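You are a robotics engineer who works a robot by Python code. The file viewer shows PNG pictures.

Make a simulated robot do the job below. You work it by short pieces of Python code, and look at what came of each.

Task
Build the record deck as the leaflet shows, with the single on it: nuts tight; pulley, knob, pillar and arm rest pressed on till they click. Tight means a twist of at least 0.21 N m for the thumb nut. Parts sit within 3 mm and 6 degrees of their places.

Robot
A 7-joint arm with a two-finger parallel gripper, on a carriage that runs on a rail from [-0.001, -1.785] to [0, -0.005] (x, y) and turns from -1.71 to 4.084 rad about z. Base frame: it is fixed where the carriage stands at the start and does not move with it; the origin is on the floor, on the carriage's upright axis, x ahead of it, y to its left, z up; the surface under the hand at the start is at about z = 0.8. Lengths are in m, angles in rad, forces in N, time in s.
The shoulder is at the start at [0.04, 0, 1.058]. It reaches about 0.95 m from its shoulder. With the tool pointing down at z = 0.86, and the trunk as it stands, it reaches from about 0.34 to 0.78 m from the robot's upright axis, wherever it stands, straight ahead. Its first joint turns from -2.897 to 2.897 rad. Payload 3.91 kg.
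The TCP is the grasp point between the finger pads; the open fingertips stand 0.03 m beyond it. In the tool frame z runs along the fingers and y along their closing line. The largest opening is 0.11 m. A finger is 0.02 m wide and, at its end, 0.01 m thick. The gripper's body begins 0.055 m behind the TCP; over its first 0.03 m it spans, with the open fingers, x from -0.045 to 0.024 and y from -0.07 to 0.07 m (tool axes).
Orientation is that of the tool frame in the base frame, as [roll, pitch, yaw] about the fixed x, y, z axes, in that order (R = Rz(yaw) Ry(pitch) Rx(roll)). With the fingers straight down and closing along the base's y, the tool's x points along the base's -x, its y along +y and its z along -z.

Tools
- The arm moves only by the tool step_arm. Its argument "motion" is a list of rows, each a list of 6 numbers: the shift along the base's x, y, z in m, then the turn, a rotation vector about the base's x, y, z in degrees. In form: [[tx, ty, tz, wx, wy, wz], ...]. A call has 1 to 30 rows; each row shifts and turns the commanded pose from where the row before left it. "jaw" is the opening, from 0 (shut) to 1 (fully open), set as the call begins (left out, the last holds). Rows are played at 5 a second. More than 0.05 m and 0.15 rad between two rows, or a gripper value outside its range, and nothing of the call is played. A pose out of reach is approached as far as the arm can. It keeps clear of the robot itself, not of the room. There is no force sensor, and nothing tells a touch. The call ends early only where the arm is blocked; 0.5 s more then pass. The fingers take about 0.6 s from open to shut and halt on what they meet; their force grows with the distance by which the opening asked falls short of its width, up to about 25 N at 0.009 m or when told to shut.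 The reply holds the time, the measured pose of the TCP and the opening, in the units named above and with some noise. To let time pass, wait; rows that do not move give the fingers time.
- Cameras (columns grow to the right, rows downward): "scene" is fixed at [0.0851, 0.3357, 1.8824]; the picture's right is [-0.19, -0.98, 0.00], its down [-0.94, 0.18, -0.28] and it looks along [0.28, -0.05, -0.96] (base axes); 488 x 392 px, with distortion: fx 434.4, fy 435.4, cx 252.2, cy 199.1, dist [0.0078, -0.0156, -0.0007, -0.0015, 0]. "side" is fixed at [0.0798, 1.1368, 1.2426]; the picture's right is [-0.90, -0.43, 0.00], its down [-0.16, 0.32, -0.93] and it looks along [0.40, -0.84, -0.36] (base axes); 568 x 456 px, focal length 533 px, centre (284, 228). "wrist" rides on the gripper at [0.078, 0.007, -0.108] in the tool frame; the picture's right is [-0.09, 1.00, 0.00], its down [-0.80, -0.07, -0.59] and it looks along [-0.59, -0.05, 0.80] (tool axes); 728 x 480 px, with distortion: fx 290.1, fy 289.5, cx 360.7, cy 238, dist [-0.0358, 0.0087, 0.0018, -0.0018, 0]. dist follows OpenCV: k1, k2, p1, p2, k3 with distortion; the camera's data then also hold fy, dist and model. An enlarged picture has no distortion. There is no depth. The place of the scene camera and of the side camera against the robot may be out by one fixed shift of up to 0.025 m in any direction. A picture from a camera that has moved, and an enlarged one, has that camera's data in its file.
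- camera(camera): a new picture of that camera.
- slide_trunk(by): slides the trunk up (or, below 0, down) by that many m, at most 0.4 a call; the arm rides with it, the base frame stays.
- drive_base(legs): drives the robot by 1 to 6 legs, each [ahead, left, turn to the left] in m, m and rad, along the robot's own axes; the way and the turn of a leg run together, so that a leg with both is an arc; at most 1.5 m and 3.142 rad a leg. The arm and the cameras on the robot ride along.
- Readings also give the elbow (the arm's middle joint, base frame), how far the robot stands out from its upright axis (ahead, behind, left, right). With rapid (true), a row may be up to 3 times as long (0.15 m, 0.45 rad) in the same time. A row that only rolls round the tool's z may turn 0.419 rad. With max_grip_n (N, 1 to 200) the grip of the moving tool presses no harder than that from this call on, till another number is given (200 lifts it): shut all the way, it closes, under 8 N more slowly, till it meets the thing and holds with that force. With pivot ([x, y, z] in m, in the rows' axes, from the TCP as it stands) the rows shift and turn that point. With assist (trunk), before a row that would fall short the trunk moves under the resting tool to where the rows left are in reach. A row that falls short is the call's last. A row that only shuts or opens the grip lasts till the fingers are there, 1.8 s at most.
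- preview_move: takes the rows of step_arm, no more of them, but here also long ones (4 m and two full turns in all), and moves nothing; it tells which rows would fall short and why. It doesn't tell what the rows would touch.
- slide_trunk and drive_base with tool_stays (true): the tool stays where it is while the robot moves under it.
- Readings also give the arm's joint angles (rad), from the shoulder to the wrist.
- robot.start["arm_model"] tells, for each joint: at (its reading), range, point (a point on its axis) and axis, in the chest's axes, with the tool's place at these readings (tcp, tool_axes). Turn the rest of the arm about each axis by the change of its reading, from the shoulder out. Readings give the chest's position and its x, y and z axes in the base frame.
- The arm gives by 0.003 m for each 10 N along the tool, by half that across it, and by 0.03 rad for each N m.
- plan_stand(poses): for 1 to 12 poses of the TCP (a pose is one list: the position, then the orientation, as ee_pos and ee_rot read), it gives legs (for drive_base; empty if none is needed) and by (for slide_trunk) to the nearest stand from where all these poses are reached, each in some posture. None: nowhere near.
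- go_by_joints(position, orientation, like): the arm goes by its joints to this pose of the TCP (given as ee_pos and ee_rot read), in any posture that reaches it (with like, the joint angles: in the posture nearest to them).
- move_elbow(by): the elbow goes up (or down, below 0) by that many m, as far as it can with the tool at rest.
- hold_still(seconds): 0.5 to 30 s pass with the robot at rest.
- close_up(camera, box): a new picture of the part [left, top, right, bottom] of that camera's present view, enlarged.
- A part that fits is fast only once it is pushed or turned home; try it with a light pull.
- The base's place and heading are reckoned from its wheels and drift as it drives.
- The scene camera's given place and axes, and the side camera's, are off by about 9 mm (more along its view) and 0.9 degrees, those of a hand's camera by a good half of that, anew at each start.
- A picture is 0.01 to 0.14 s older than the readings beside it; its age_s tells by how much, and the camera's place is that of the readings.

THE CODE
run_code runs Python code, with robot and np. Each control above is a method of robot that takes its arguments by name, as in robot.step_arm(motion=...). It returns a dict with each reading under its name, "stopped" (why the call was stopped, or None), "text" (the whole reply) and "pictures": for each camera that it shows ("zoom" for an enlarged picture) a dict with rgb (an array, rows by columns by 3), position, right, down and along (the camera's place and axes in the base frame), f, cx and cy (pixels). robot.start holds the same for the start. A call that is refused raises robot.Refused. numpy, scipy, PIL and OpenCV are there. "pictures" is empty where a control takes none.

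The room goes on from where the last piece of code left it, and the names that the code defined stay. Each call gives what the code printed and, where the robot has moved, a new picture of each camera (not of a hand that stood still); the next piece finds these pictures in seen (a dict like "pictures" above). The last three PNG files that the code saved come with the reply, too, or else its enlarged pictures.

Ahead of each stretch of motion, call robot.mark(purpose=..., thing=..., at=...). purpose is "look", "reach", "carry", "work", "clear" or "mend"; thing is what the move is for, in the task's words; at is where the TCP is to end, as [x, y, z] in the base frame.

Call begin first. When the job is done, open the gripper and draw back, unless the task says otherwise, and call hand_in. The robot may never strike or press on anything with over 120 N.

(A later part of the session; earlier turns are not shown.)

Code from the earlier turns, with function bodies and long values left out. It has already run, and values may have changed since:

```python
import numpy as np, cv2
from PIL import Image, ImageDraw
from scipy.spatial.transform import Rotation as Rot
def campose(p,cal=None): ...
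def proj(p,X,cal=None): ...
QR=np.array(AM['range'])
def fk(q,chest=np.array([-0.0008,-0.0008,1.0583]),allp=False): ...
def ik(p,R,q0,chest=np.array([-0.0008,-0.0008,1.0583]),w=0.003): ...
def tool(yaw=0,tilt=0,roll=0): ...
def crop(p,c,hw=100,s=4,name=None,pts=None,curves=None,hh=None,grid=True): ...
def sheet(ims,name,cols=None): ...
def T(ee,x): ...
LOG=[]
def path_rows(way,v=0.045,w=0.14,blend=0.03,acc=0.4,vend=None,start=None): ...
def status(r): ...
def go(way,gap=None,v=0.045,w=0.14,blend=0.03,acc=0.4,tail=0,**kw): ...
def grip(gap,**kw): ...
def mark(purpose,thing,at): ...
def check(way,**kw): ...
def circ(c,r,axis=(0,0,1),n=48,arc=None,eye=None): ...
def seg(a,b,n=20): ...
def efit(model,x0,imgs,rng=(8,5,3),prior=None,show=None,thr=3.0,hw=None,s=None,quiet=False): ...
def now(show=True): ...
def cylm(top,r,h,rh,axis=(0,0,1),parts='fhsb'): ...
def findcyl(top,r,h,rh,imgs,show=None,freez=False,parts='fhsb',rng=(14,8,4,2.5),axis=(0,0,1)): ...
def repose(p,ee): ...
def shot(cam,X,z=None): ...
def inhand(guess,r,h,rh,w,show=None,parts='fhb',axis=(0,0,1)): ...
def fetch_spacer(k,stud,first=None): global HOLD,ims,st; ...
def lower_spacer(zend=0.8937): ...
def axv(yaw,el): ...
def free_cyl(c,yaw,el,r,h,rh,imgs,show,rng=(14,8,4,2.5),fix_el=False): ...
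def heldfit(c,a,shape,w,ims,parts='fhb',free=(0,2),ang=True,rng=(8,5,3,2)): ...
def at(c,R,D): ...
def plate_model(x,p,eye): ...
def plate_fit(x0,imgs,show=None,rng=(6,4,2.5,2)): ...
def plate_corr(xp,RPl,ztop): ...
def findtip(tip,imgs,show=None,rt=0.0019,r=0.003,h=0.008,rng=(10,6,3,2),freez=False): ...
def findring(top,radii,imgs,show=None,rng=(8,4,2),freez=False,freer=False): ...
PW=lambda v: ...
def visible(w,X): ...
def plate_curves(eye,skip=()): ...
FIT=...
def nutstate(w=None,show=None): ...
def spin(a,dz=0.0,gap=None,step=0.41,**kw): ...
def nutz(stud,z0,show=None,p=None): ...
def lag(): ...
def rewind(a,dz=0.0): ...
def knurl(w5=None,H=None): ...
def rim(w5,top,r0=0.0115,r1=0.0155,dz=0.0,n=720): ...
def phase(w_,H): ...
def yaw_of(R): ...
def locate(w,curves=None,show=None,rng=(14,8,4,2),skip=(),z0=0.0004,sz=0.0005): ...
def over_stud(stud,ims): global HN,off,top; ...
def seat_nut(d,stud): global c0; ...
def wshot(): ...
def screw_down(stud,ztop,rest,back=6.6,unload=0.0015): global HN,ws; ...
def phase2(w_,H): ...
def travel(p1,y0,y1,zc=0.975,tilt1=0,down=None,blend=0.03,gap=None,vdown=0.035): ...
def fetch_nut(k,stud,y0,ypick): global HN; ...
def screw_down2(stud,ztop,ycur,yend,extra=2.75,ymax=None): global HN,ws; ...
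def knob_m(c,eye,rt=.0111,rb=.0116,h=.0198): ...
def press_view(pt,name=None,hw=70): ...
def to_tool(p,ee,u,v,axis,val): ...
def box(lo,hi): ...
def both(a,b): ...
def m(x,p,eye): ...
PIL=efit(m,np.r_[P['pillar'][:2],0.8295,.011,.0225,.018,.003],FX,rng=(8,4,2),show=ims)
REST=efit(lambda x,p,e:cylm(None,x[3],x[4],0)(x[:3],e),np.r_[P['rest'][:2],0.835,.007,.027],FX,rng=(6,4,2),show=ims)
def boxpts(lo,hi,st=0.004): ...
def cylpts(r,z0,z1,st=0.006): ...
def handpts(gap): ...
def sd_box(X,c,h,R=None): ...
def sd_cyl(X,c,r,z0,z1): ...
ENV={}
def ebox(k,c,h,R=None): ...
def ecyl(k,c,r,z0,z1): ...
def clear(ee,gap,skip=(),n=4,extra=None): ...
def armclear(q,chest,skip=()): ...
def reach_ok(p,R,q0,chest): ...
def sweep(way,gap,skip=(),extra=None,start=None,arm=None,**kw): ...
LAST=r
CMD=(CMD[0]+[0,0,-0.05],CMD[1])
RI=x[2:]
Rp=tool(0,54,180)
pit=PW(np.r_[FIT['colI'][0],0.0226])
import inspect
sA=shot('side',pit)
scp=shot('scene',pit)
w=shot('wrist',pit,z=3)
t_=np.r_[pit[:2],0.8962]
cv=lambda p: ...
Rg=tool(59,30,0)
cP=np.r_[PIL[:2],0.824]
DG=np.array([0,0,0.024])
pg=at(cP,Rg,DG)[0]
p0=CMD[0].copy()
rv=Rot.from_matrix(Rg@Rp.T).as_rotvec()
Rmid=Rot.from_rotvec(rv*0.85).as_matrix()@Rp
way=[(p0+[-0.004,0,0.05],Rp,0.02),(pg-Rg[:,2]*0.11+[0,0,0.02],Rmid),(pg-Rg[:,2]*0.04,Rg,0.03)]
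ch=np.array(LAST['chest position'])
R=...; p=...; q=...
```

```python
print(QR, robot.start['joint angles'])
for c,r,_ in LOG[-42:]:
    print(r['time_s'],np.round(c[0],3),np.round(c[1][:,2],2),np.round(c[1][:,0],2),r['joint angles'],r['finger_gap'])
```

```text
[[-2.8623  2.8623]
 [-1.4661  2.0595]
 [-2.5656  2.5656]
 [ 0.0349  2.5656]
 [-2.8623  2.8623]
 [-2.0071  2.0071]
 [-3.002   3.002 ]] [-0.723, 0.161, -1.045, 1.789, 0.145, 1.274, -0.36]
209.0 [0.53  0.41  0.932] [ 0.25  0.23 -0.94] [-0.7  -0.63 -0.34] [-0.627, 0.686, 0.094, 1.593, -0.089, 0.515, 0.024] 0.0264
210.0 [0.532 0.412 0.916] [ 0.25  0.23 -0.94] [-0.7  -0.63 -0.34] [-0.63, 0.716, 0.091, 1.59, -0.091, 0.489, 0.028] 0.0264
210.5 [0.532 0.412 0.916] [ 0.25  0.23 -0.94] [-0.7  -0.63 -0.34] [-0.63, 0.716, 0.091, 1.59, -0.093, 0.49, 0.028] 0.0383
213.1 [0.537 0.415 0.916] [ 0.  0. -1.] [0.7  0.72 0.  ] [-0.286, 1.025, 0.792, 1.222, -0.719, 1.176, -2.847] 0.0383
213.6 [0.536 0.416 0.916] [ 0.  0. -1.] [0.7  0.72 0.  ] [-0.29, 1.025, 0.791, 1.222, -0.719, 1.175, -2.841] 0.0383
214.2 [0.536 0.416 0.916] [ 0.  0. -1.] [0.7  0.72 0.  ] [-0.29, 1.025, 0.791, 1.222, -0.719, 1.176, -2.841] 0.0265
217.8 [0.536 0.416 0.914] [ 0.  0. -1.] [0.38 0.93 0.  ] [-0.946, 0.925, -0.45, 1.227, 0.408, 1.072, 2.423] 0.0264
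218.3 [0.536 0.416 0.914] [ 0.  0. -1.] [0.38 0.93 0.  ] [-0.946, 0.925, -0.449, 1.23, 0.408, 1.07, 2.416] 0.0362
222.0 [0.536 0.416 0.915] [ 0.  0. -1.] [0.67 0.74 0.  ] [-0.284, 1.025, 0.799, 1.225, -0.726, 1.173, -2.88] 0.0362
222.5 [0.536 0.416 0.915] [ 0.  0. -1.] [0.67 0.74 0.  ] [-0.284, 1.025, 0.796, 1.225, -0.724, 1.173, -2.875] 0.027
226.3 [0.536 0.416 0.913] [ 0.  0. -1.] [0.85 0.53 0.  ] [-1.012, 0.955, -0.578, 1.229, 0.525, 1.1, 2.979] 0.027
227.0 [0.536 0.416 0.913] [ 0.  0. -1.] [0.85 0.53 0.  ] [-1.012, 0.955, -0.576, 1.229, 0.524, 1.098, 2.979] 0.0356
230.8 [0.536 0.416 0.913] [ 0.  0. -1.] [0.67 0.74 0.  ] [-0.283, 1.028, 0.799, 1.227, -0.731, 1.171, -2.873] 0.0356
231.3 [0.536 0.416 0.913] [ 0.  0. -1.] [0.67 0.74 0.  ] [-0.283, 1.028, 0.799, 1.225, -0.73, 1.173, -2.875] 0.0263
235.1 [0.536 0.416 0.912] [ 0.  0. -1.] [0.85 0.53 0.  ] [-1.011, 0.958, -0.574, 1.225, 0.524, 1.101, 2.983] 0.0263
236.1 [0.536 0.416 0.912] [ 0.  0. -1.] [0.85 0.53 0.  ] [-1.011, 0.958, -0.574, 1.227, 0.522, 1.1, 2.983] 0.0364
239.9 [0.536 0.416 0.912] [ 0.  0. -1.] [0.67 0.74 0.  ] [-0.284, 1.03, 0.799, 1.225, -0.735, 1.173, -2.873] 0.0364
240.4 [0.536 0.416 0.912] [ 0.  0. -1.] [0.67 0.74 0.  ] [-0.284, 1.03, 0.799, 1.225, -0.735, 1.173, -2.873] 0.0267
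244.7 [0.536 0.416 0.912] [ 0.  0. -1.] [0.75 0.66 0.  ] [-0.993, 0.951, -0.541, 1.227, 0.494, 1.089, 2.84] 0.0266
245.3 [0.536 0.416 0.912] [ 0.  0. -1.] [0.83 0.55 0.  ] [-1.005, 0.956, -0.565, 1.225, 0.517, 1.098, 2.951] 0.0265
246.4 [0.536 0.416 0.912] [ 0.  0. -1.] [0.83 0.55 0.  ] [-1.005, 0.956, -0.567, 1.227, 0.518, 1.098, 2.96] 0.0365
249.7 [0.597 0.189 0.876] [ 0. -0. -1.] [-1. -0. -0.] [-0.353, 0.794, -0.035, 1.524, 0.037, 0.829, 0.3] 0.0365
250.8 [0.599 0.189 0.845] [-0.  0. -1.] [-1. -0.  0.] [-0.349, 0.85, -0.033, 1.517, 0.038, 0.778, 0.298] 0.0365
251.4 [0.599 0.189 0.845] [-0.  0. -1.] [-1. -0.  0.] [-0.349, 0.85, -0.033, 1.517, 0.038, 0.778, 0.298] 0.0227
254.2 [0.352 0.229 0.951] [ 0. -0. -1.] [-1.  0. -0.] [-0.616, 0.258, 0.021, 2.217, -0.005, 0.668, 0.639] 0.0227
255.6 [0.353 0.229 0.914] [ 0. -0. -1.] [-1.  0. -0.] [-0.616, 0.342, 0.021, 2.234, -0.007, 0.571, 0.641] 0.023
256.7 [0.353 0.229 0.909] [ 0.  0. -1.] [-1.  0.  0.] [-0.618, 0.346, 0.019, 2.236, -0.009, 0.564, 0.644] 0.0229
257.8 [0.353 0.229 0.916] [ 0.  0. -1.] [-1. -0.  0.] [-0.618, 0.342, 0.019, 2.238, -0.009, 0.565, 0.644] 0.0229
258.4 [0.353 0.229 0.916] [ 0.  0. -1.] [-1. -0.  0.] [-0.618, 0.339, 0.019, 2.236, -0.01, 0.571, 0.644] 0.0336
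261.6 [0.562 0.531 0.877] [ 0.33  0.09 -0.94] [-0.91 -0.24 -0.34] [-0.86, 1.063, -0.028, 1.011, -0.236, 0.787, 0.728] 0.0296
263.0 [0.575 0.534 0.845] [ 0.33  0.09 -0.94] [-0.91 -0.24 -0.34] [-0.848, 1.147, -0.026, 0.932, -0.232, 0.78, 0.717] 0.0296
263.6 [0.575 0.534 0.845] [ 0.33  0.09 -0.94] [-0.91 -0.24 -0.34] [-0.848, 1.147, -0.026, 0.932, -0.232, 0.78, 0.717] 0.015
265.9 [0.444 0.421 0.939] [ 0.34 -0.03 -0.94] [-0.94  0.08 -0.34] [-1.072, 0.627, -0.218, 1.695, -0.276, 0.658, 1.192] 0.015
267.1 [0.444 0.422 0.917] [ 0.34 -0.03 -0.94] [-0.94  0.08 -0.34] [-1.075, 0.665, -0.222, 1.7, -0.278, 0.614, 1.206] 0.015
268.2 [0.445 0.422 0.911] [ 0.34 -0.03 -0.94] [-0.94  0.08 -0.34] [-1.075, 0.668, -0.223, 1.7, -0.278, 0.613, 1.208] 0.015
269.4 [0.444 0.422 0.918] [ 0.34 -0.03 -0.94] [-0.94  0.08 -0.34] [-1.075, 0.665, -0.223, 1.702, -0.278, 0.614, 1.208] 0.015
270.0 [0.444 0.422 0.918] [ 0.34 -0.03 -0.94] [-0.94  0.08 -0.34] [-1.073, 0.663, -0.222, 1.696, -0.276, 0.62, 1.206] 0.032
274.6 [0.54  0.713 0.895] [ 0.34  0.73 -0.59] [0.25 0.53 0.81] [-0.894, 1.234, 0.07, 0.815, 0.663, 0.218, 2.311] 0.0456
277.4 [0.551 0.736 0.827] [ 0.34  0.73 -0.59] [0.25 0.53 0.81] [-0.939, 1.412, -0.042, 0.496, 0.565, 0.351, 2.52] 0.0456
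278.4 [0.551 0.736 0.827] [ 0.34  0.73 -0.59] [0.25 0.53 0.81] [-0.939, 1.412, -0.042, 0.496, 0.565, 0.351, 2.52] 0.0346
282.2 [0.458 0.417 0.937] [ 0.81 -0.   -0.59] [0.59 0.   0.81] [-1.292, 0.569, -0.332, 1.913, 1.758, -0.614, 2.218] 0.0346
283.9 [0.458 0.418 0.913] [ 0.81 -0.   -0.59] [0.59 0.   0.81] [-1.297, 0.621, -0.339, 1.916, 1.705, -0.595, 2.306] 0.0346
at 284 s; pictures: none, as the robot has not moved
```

```python
ch=np.array(LAST['chest position']); q=np.array(LAST['joint angles'])
p_up=CMD[0]+[-0.004,0,0.06]
qa,_,_=ik(p_up,Rp,q,ch)
pre=pg-Rg[:,2]*0.05+[0,0,0.012]
qb,e1,e2=ik(pre,Rg,np.array([-1.0,1.1,0,0.8,0,0.75,0]),ch); print(pre,qb,e1,e2)
qg,e1,e2=ik(pg,Rg,qb,ch); print(qg,e1,e2)
def jsweep(qa,qb,gap,n=20,skip=(),extra=None,verbose=True):
    out=[]
    for s in np.linspace(0,1,n+1):
        qq=qa+(qb-qa)*s; p,R=fk(qq,ch); c=clear((p,R),gap,skip,1,extra); a=armclear(qq,ch)[0]
        if verbose: print(round(s,2),np.round(p,3),np.round(R[:,2],2),c,a)
jsweep(qa,qb,0.046)
```

```text
[0.4452 0.6853 0.9001] [-1.036   1.0254  0.0009  0.9144 -0.0066  0.6784  0.0107] 1.3078104376538844e-05 3.451007424221052e-05
[-1.0358  1.1986  0.0011  0.7226 -0.0065  0.6969  0.0102] 2.703334744618822e-05 5.3541047588476956e-05
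0.0 [0.454 0.418 0.973] [ 0.81  0.   -0.59] [(48.9, 'f-', 'pulley')] (165.1, 'nutFL')
0.05 [0.461 0.452 0.977] [ 0.82  0.1  -0.57] [(53.2, 'f+', 'pinI')] (164.3, 'nutFL')
0.1 [0.465 0.484 0.981] [ 0.81  0.2  -0.55] [(70.6, 'f+', 'idler')] (164.0, 'nutFL')
0.15 [0.466 0.516 0.984] [ 0.79  0.29 -0.53] [(94.3, 'motor', 'pulley')] (164.2, 'nutFL')
0.2 [0.465 0.546 0.986] [ 0.76  0.38 -0.52] [(105.1, 'motor', 'pulley')] (165.0, 'nutFL')
0.25 [0.461 0.573 0.987] [ 0.73  0.46 -0.51] [(119.6, 'motor', 'pulley')] (166.2, 'nutFL')
0.3 [0.457 0.598 0.987] [ 0.68  0.53 -0.51] [(132.0, 'f-', 'puck')] (167.9, 'nutFL')
0.35 [0.451 0.621 0.985] [ 0.63  0.58 -0.52] [(122.5, 'f-', 'pillarpin')] (169.9, 'nutFL')
0.4 [0.444 0.641 0.983] [ 0.57  0.63 -0.52] [(110.9, 'f-', 'pillarpin')] (172.3, 'nutFL')
0.45 [0.437 0.658 0.979] [ 0.52  0.67 -0.54] [(101.2, 'f-', 'pillarpin')] (175.0, 'nutFL')
0.5 [0.431 0.673 0.974] [ 0.46  0.69 -0.56] [(92.9, 'f-', 'pillarpin')] (178.0, 'nutFL')
0.55 [0.425 0.684 0.968] [ 0.41  0.7  -0.58] [(85.5, 'f-', 'pillarpin')] (181.1, 'nutFL')
0.6 [0.42  0.693 0.961] [ 0.36  0.71 -0.61] [(78.6, 'f-', 'pillarpin')] (183.8, 'nutFL')
0.65 [0.416 0.7   0.954] [ 0.32  0.7  -0.64] [(71.7, 'f-', 'pillarpin')] (185.6, 'nutFL')
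0.7 [0.415 0.704 0.946] [ 0.28  0.68 -0.68] [(64.7, 'f-', 'pillarpin')] (186.6, 'nutFL')
0.75 [0.415 0.706 0.937] [ 0.25  0.66 -0.71] [(57.7, 'f-', 'pillarpin')] (186.9, 'nutFL')
0.8 [0.417 0.705 0.929] [ 0.24  0.62 -0.75] [(50.7, 'f-', 'pillarpin')] (186.5, 'nutFL')
0.85 [0.421 0.703 0.921] [ 0.23  0.58 -0.78] [(44.1, 'f-', 'pillarpin')] (185.3, 'nutFL')
0.9 [0.427 0.699 0.913] [ 0.23  0.54 -0.81] [(39.3, 'f-', 'pillarpin')] (183.5, 'nutFL')
0.95 [0.435 0.693 0.906] [ 0.24  0.48 -0.84] [(36.3, 'f-', 'pillarpin')] (181.1, 'nutFL')
1.0 [0.445 0.685 0.9  ] [ 0.26  0.43 -0.87] [(38.3, 'f+', 'pillarpin')] (178.1, 'nutFL')
at 284 s; pictures: none, as the robot has not moved
```

```python
def joints_to(p,R,like):
    global CMD,LAST
    r=robot.go_by_joints(position=[float(x) for x in p],orientation=Rot.from_matrix(R).as_euler('xyz').tolist(),like=[float(x) for x in like])
    LAST=r; CMD=(np.array(p,float),R.copy()); LOG.append((CMD,{k:v for k,v in r.items() if k!='pictures'},{}))
    if r['stopped']: print('STOPPED',r['text']); raise RuntimeError('stopped')
    status(r); return r
print(LAST['ee_rot'],Rot.from_matrix(Rp).as_euler('xyz'))
mark('clear','idler wheel',p_up)
grip(0.045)
go([(p_up,Rp,0.03)])
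mark('reach','pillar',pg)
joints_to(pre,Rg,qb); print(LAST['text'])
now()
w=shot('wrist',cP,z=3); s_=shot('side',cP); s2=shot('side',pit)
ims=[]
c=findcyl(PIL[:3],PIL[3],PIL[4],0,[w],ims,parts='fsb')
c2=findcyl(PIL[:3],PIL[3],PIL[4],0,[s_],ims,parts='fsb',rng=(5,3,2))
ims.append(crop(s2,proj(s2,pit-[0,0,.01]),hw=110,s=2,curves=cv(s2),grid=False))
sheet(ims,'a.png')
```

```text
[-3.138, -0.939, 0.002] [ 3.1416 -0.9425  0.    ]
t=284.4 cmd=[0.458  0.4177 0.9128] ee-cmd=[-0.1  1.3 -0.8] gap=0.0447 q= [-1.295, 0.623, -0.335, 1.911, 1.717, -0.604, 2.299] trunk 1.0073
t=285.7 cmd=[0.454  0.4177 0.9728] ee-cmd=[-1.2  0.1 -0.3] gap=0.0447 q= [-1.272, 0.497, -0.293, 1.895, 1.84, -0.667, 2.096] trunk 1.0073
t=288.5 cmd=[0.4452 0.6853 0.9001] ee-cmd=[-0.7 -0.6  1.3] gap=0.0447 q= [-1.047, 1.026, -0.021, 0.915, 0.021, 0.679, -0.005] trunk 1.0094
time_s: 288.5
ee_pos: [0.4445, 0.6847, 0.9014]
ee_rot: [-3.142, 0.521, -2.11]
finger_gap: 0.0447
joint angles: [-1.047, 1.026, -0.021, 0.915, 0.021, 0.679, -0.005]
elbow: [0.2148, 0.2985, 1.1746]
trunk travel left (down, up): [-0.453, 0.137]
robot x, y, heading: [-0.0019, -0.0006, 0.003]
stands out: [0.49, 0.209, 0.722, 1.994]
chest position: [0.0001, -0.0006, 1.0094]
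chest axes: [[1.0, 0.0, 0.0], [0.0, 1.0, 0.0], [0.0, 0.0, 1.0]]
  tcp [0.4451 0.6858 0.9008] off mm [-0.17  0.5   0.73] rot deg [-0.2   0.    0.25]
  inliers ['62/72']
  found [0.4637 0.7192 0.8307] shift mm [-0.6   2.24  0.  ]
  inliers ['61/72']
  found [0.4642 0.717  0.8307] shift mm [-0.05 -0.02  0.  ]
at 288 s; pictures: scene, wrist, side, a.png
```

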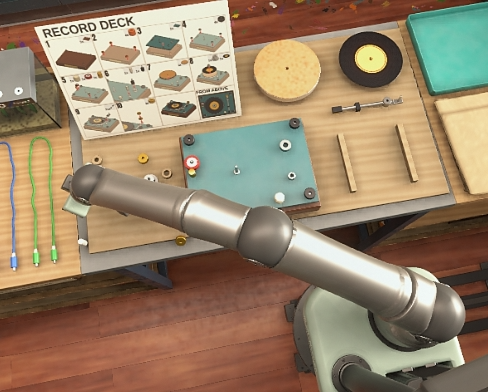

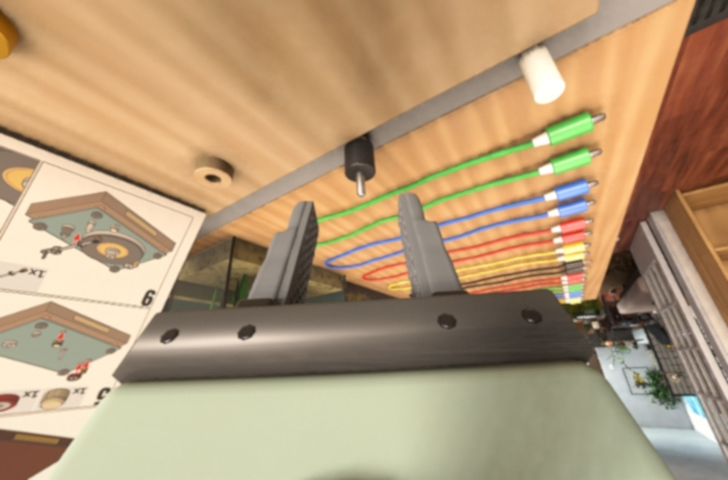

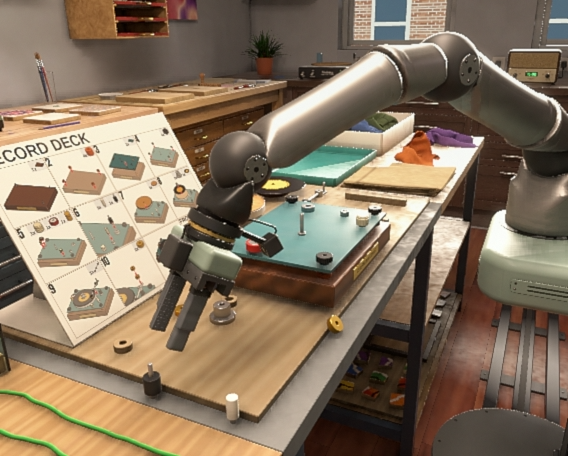

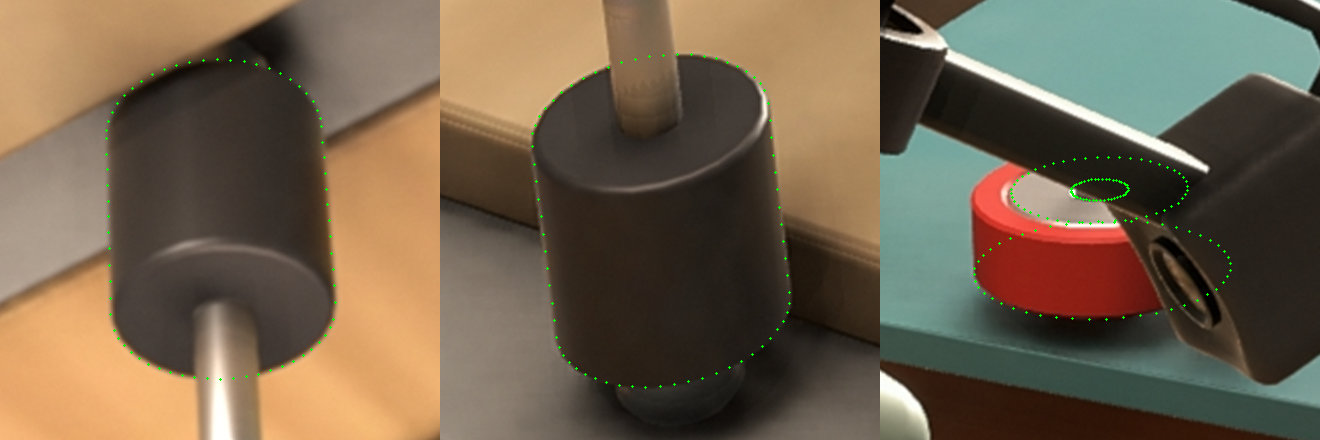

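```python
cP2=np.r_[PIL[:2]+[-0.0008,0.0015],0.8245]; pg=at(cP2,Rg,DG)[0]
way=[(pg-Rg[:,2]*0.022,Rg,0.02),(pg,Rg,0.008)]
sweep(way,0.038); 
go(way,gap=0.038,blend=0.012)
w=shot('wrist',cP,z=3); s_=shot('side',cP,z=5)
ims=[]
c=findcyl(PIL[:3],PIL[3],PIL[4],0,[w],ims,parts='fsb'); print('in hand',CMD[1].T@(c-[0,0,0.0062]-CMD[0]))
ims.append(crop(w,proj(w,cP),hw=220,s=1.5,grid=False,curves=[proj(w,T(CMD,handpts(0.038)['f+'][:500]))]))
ims.append(crop(s_,proj(s_,cP),hw=220,s=1.5,grid=False))
sheet(ims,'a.png')
```

```text
6 rows; least room [(3.2, 'f-', 'board'), (6.5, 'f-', 'pillar'), (9.5, 'f+', 'pillar'), (14.5, 'f-', 'pillarpin'), (14.6, 'f+', 'table')]
t=290.0 cmd=[0.4573 0.7082 0.8453] ee-cmd=[ 0.3 -0.4 -0.5] gap=0.0374 q= [-1.045, 1.206, -0.019, 0.709, 0.019, 0.705, 0.0] trunk 1.0094
  inliers ['59/72']
  found [0.4638 0.7195 0.8307] shift mm [-0.52  2.54  0.  ]
in hand [-0.0009  0.0003  0.0245]
at 290 s; pictures: scene, wrist, side, a.png
```

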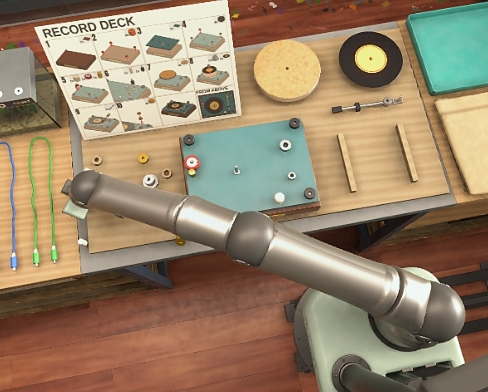

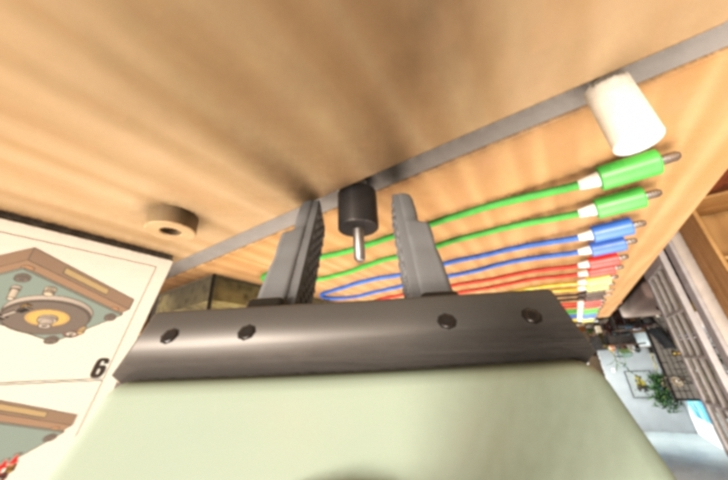

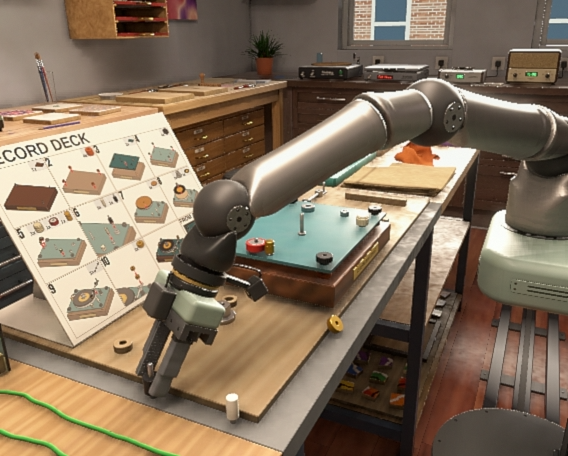

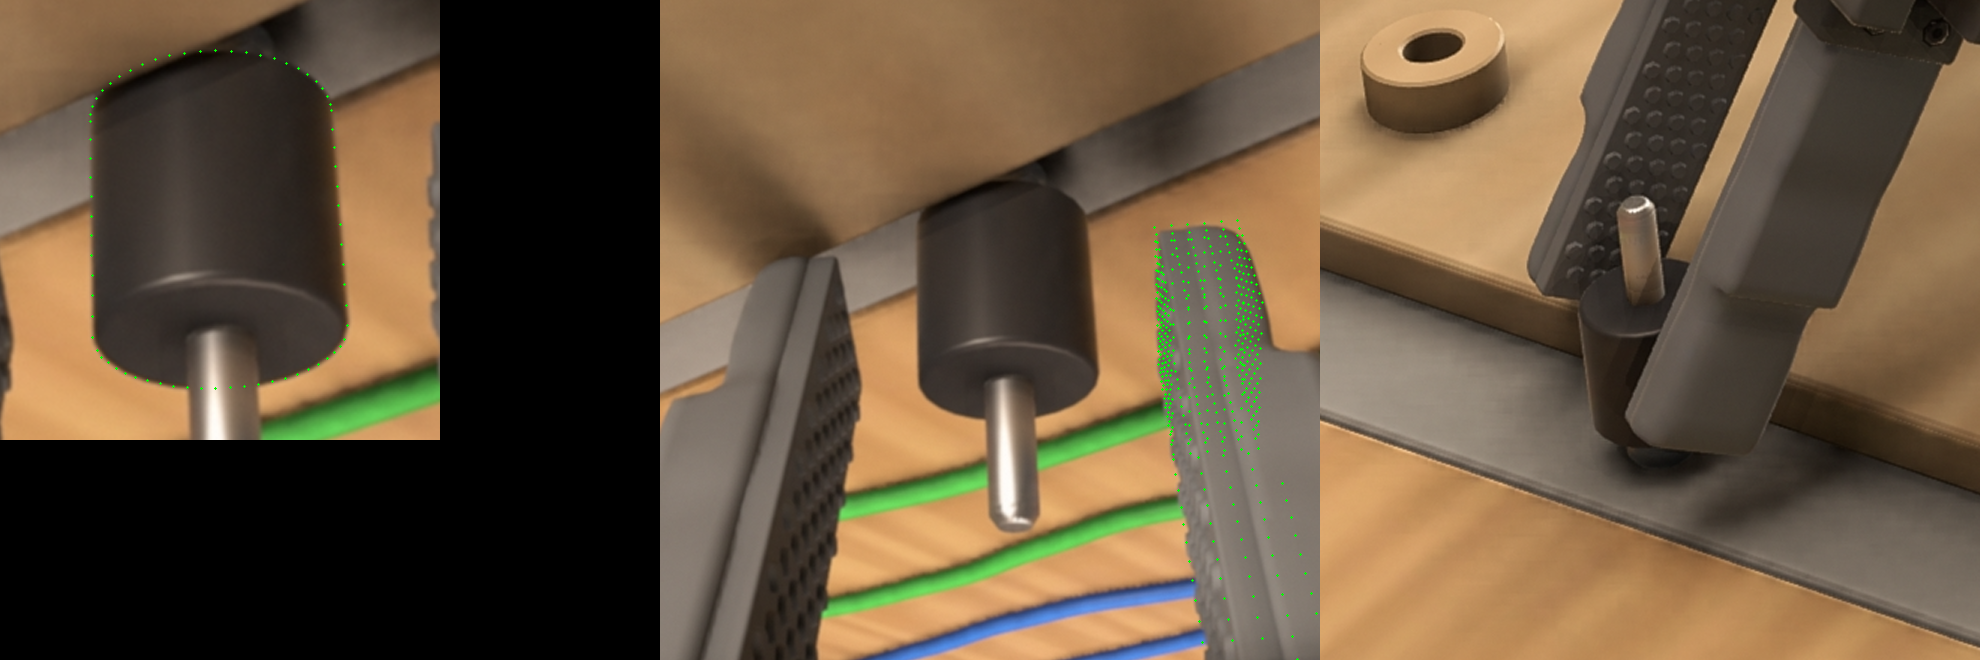

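```python
w=shot('wrist',REST[:3]-[0,0,.012],z=3); ims=[]
cR_w=findcyl(REST[:3],REST[3],REST[4],0,[w],ims,parts='fs')
grip(0)
w=shot('wrist',cP,z=3)
c=findcyl(PIL[:3]+[-.0005,.0025,0],PIL[3],PIL[4],0,[w],ims,parts='fsb',rng=(6,4,2)); HP=CMD[1].T@(c-CMD[0]); AP=CMD[1].T@np.array([0,0,1.]); print('top in hand',HP,AP)
s_=shot('side',cP,z=6); ims.append(crop(s_,proj(s_,cP),hw=110,s=2,grid=False,curves=[proj(s_,seg(PIL[:3]-[0,0,.03],PIL[:3]+[0,0,.0175]))]))
sheet(ims,'a.png')
SP=PW(np.r_[FIT['sockP'][0],0.0114]); SR=PW(np.r_[FIT['sockR'][0],0.0115]); print(SP,SR)
```

```text
inliers ['38/48']
  found [0.3495 0.7188 0.8353] shift mm [-0.21  2.82  0.  ]
t=290.5 cmd=[0.4573 0.7082 0.8453] ee-cmd=[ 0.2 -0.4 -0.5] gap=0.0206 q= [-1.045, 1.206, -0.019, 0.709, 0.019, 0.705, 0.0] trunk 1.0094
  inliers ['50/72']
  found [0.4641 0.7195 0.8307] shift mm [ 0.28 -0.02  0.  ]
top in hand [-0.0041  0.      0.0192] [-0.5   -0.    -0.866]
[0.4803 0.1871 0.8903] [0.4007 0.1882 0.8904]
at 291 s; pictures: scene, wrist, side, a.png
```

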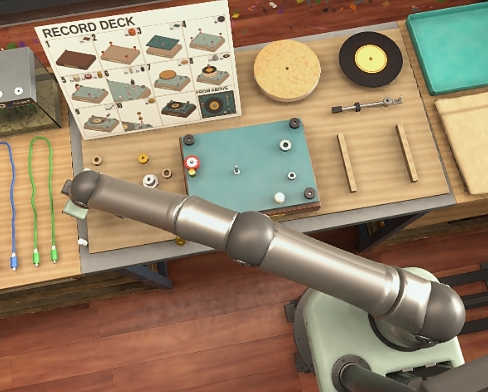

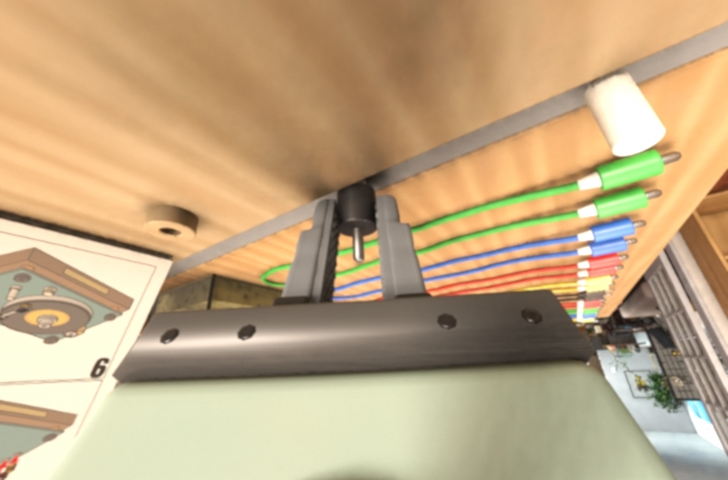

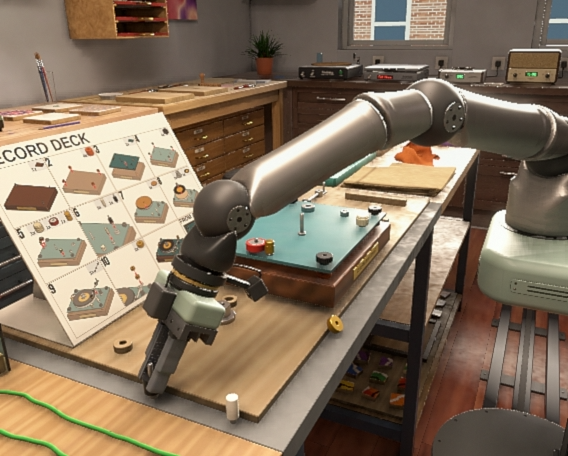

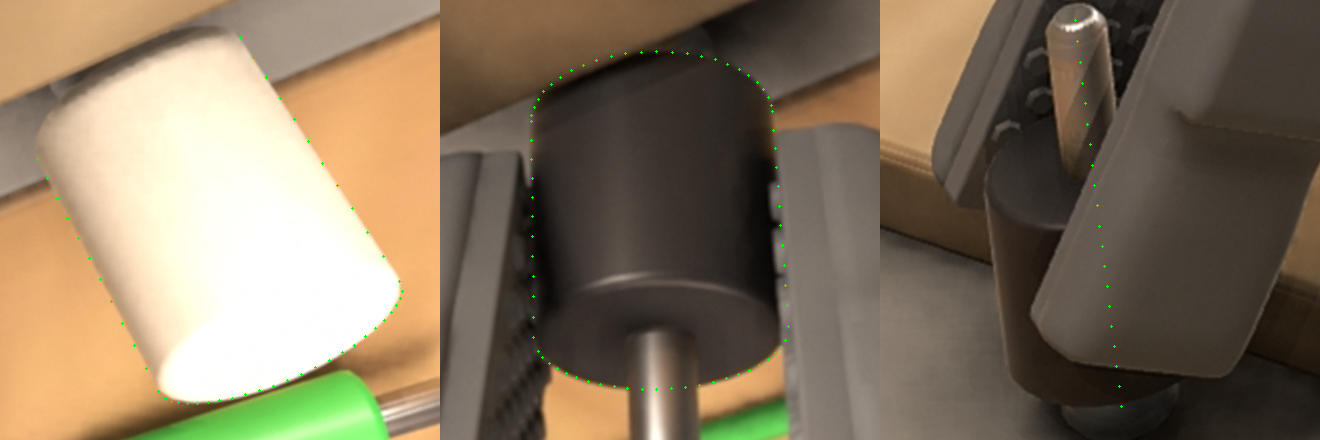

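```python
Rq=tool(15,30,0)
topP=SP+[0,0,0.0222]           # body top when seated
pe=at(topP,Rq,HP)[0]; p0=CMD[0].copy()
hov=pe+[0,0,0.0089+0.006]
way=[(p0+[0,0.001,0.03],Rg,0.02),(np.r_[p0[:2]+[-.005,-0.05],0.985],tool(54,30,0)),(np.r_[hov[:2]+[0,0.03],0.985],tool(18,30,0)),(hov,Rq,0.025)]
held={'part':HP+cylpts(0.0108,-0.031,0.0)@(Rq.T@np.eye(3)).T}
del ENV['pillar'],ENV['pillarpin']
check(way); sweep(way,0.0206,extra=held,skip=(('part','table'),('part','board')),blend=[0.015,0.06,0.03])
mark('carry','pillar',pe)
go(way,blend=[0.015,0.06,0.03]); now()
w=shot('wrist',SP+[0,0,0.012],z=3); s_=shot('side',SP+[0,0,.012]); sc=shot('scene',SP+[0,0,.02])
ims=[]
cS=findcyl(SP,0.0138,0.0114,0.0066,[w],ims,parts='fhsb',rng=(10,6,3,2))
cT=findcyl(T(CMD,HP),PIL[3],PIL[4],0,[w],ims,parts='fb',rng=(6,4,2))
print('need',np.round((cS-cT)*1e3,2))
ims.append(crop(s_,proj(s_,SP+[0,0,.012]),hw=110,s=2,grid=False,curves=[proj(s_,seg(SP,SP+[0,0,.055]))]))
ims.append(crop(sc,proj(sc,SP+[0,0,.03]),hw=110,s=2,grid=False,curves=[proj(sc,seg(SP,SP+[0,0,.055]))]))
sheet(ims,'a.png')
```

```text
17 rows: every row is in reach
17 rows; least room [(6.0, 'part', 'sockP'), (10.1, 'f-', 'board'), (17.5, 'f+', 'board'), (17.5, 'part', 'plate'), (20.7, 'f+', 'sockP')]
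t=294.4 cmd=[0.4676 0.1837 0.942 ] ee-cmd=[-0.8 -0.5  0.8] gap=0.0203 q= [-0.831, 0.201, -0.412, 2.272, -0.096, 0.173, 0.274] trunk 1.0094
  tcp [0.4656 0.1825 0.9435] off mm [-1.93 -1.22  1.51] rot deg [-0.41  0.13 -0.11]
  inliers ['49/96']
  found [0.4808 0.188  0.8903] shift mm [0.55 0.88 0.  ]
  inliers ['39/48']
  found [0.4803 0.1869 0.9274] shift mm [ 0.02 -0.16  0.  ]
need [  0.53   1.04 -37.1 ]
at 294 s; pictures: scene, wrist, side, a.png
```

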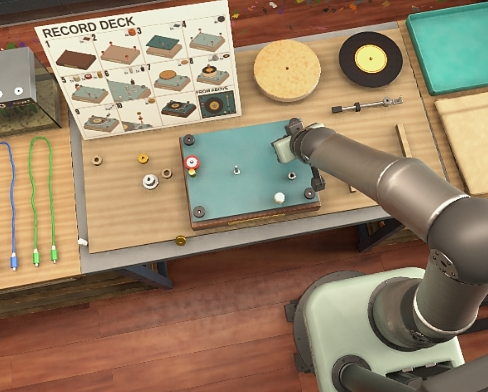

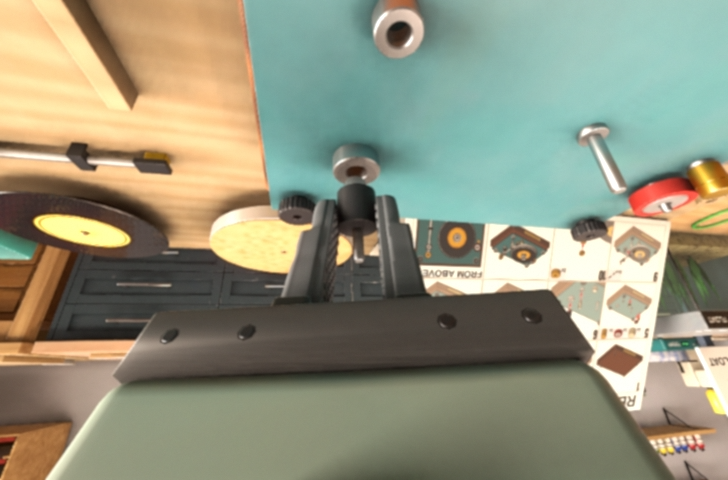

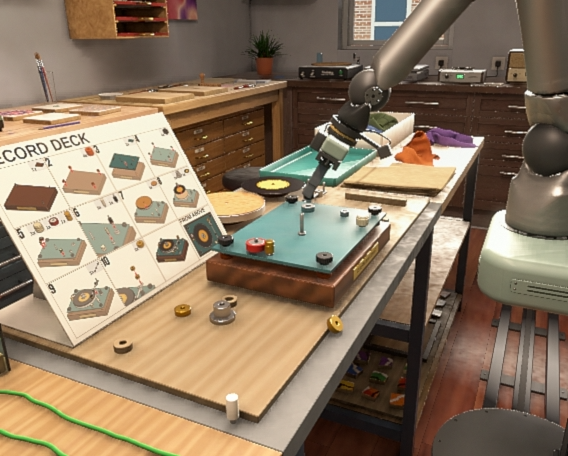

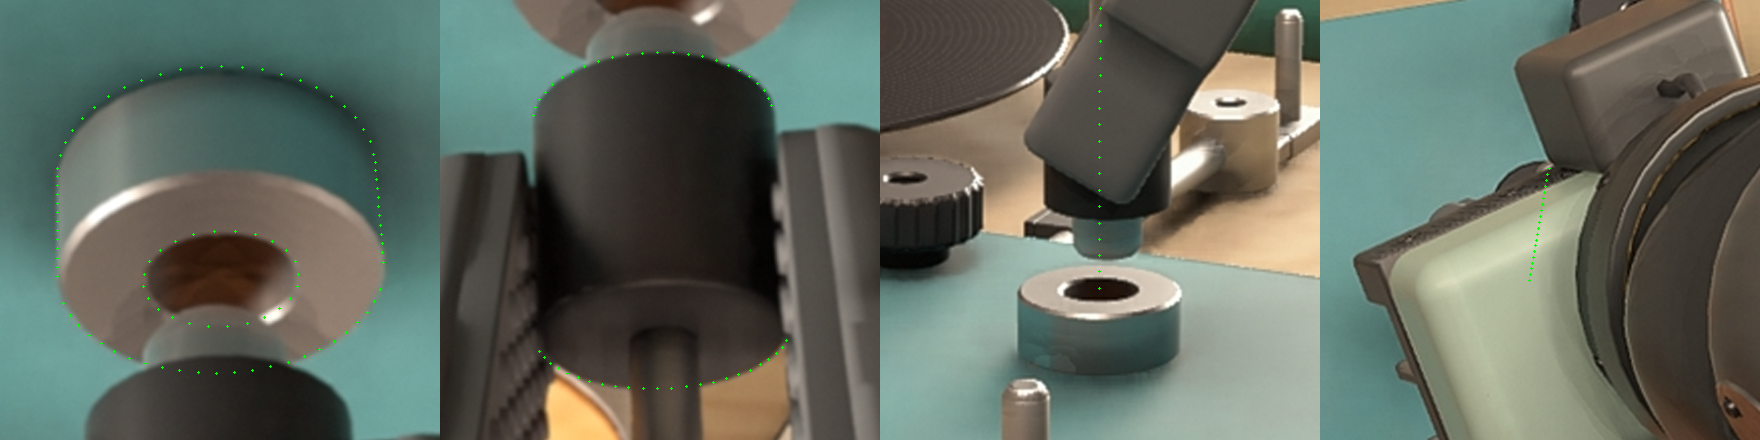

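```python
pe2=pe+[0.0009,0.0011,0]
go([(pe2+[0,0,0.011],Rq,0.004),(pe2,Rq,0.004)],blend=0.002); now()
def look_sock(S,r,h,rh,H,pr,ph):
    w=shot('wrist',S+[0,0,0.008],z=3); s_=shot('side',S+[0,0,.008]); ims=[]
    cS=findcyl(S,r,h,rh,[w],ims,parts='sb',rng=(8,5,3,2))
    c=T(CMD,H); x=efit(lambda x,p,eye:cylm(None,pr,ph,0,parts='fb')(c+[0,0,x[0]],eye),[0.],[w],rng=(8,5,3,2),show=ims)
    print('  part slid up in hand mm',round(x[0]*1e3,2))
    ims.append(crop(s_,proj(s_,S+[0,0,.005]),hw=73,s=6,grid=False,curves=[proj(s_,circ(S,r)),(proj(s_,circ(S,pr,arc=(-90,90),eye=campose(s_)[0],n=14)),(255,0,0))]))
    ims.append(crop(w,proj(w,S),hw=110,s=4,grid=False))
    W=Image.new('RGB',(440+876+660,880)); W.paste(ims[0],(0,0)); W.paste(ims[1],(0,440)); W.paste(ims[2],(440,0)); W.paste(ims[3].resize((660,660)),(1316,0)); W.save('a.png')
look_sock(SP,0.0138,0.0114,0.0066,HP,PIL[3],PIL[4])
```

```text
t=295.4 cmd=[0.4685 0.1848 0.9271] ee-cmd=[-1.7 -0.9 -0. ] gap=0.0203 q= [-0.787, 0.234, -0.372, 2.283, -0.065, 0.124, 0.251] trunk 1.0095
  tcp [0.468  0.1846 0.9278] off mm [-0.47 -0.16  0.66] rot deg [ 0.1   0.02 -0.22]
  inliers ['39/48']
  found [0.4809 0.1877 0.8903] shift mm [0.69 0.56 0.  ]
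  inliers ['34/48']
  part slid up in hand mm -0.13
at 295 s; pictures: scene, wrist, side, a.png
```

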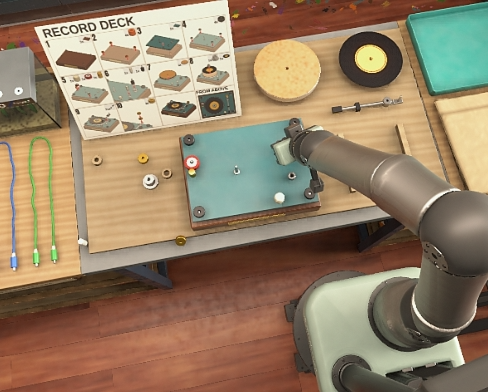

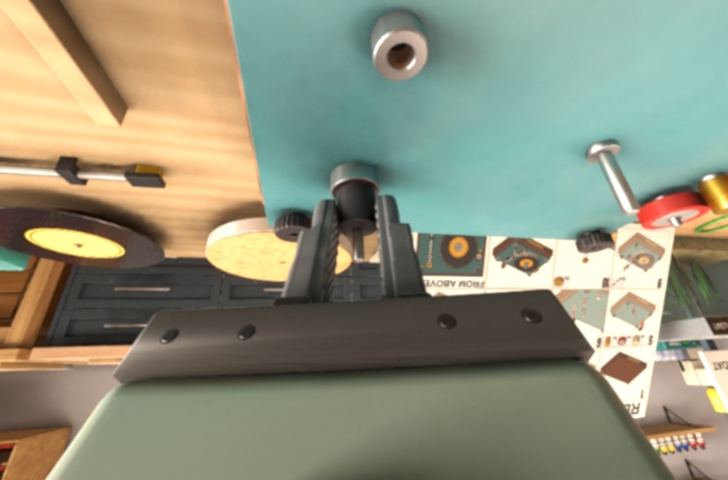

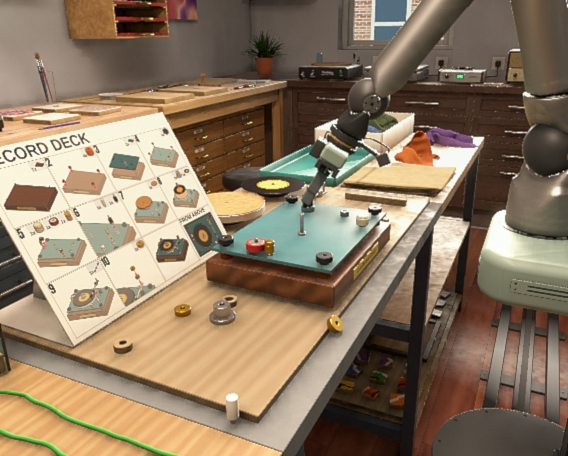

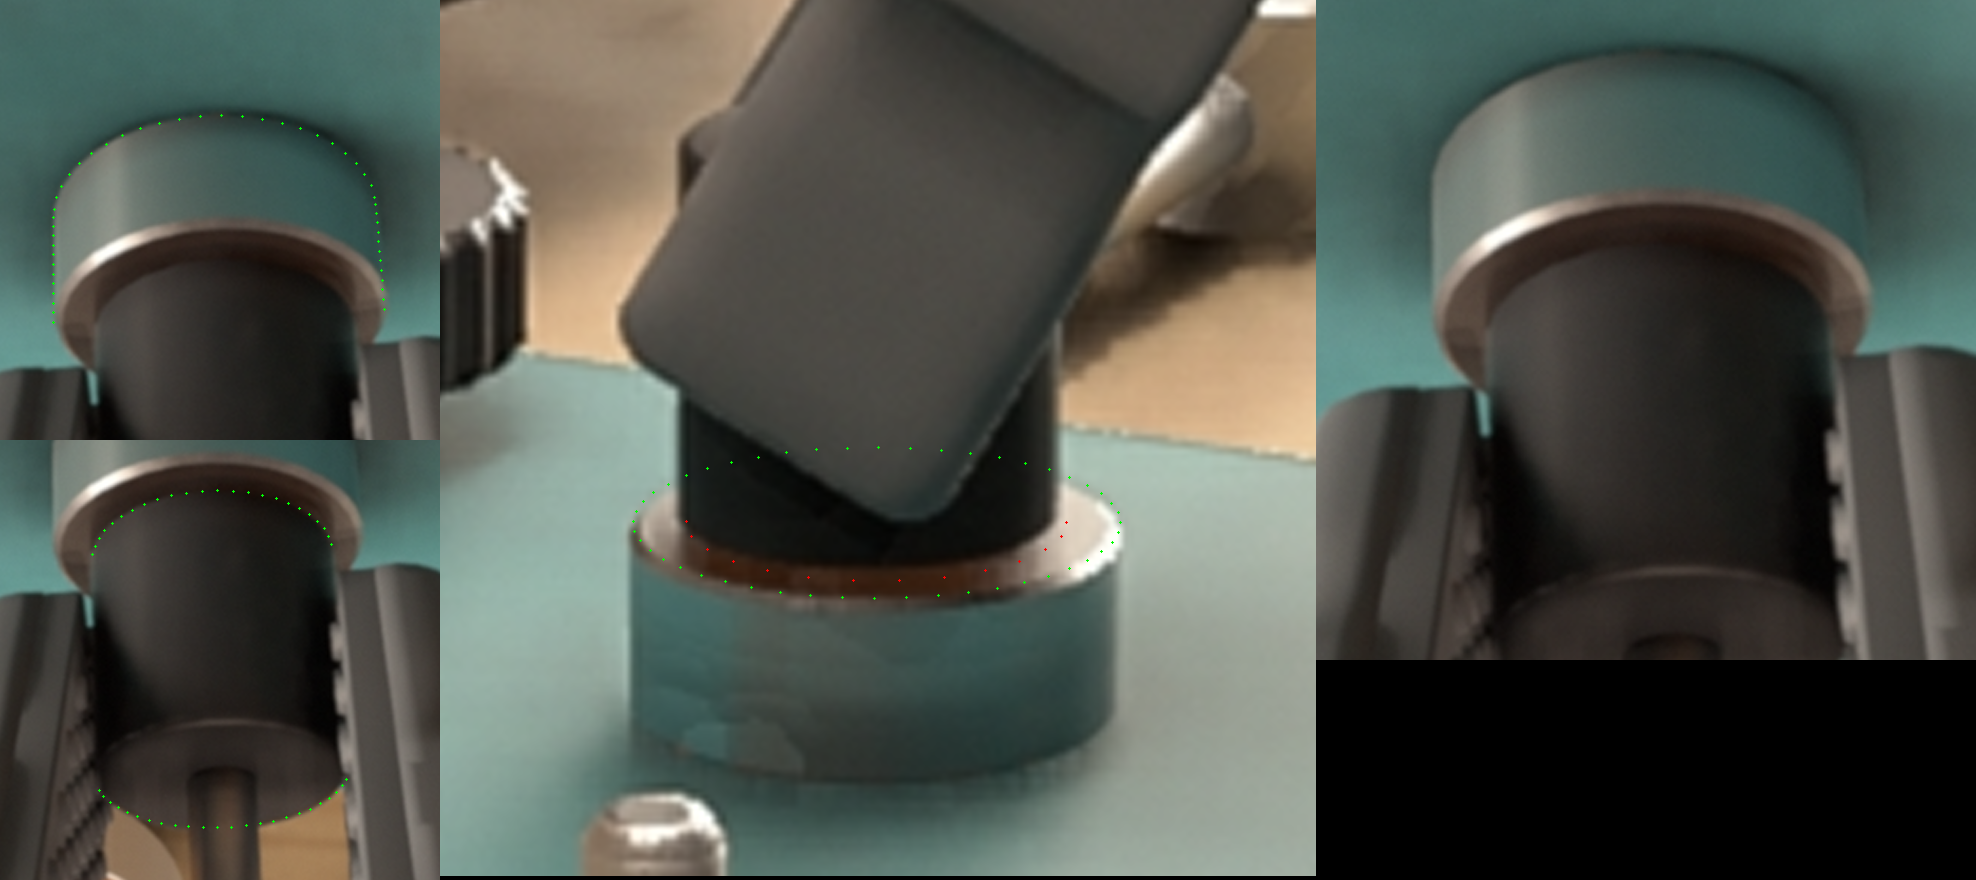

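```python
pp=pe2+[-0.0002,0,-0.0065]
mark('work','pillar',pp)
go([(pp,Rq,0.0025)],tail=1); now()
look_sock(SP,0.0138,0.0114,0.0066,HP,PIL[3],PIL[4])
```

```text
t=296.3 cmd=[0.4683 0.1848 0.9206] ee-cmd=[-1.3 -1.1  5.2] gap=0.0201 q= [-0.785, 0.237, -0.37, 2.288, -0.063, 0.106, 0.25] trunk 1.0084
  tcp [0.4669 0.184  0.9267] off mm [-1.37 -0.82  6.08] rot deg [ 0.26 -0.48 -0.03]
  inliers ['13/48']
  found [0.4831 0.188  0.8903] shift mm [2.9 0.9 0. ]
  inliers ['34/48']
  part slid up in hand mm -0.11
at 296 s; pictures: scene, wrist, side, a.png
```

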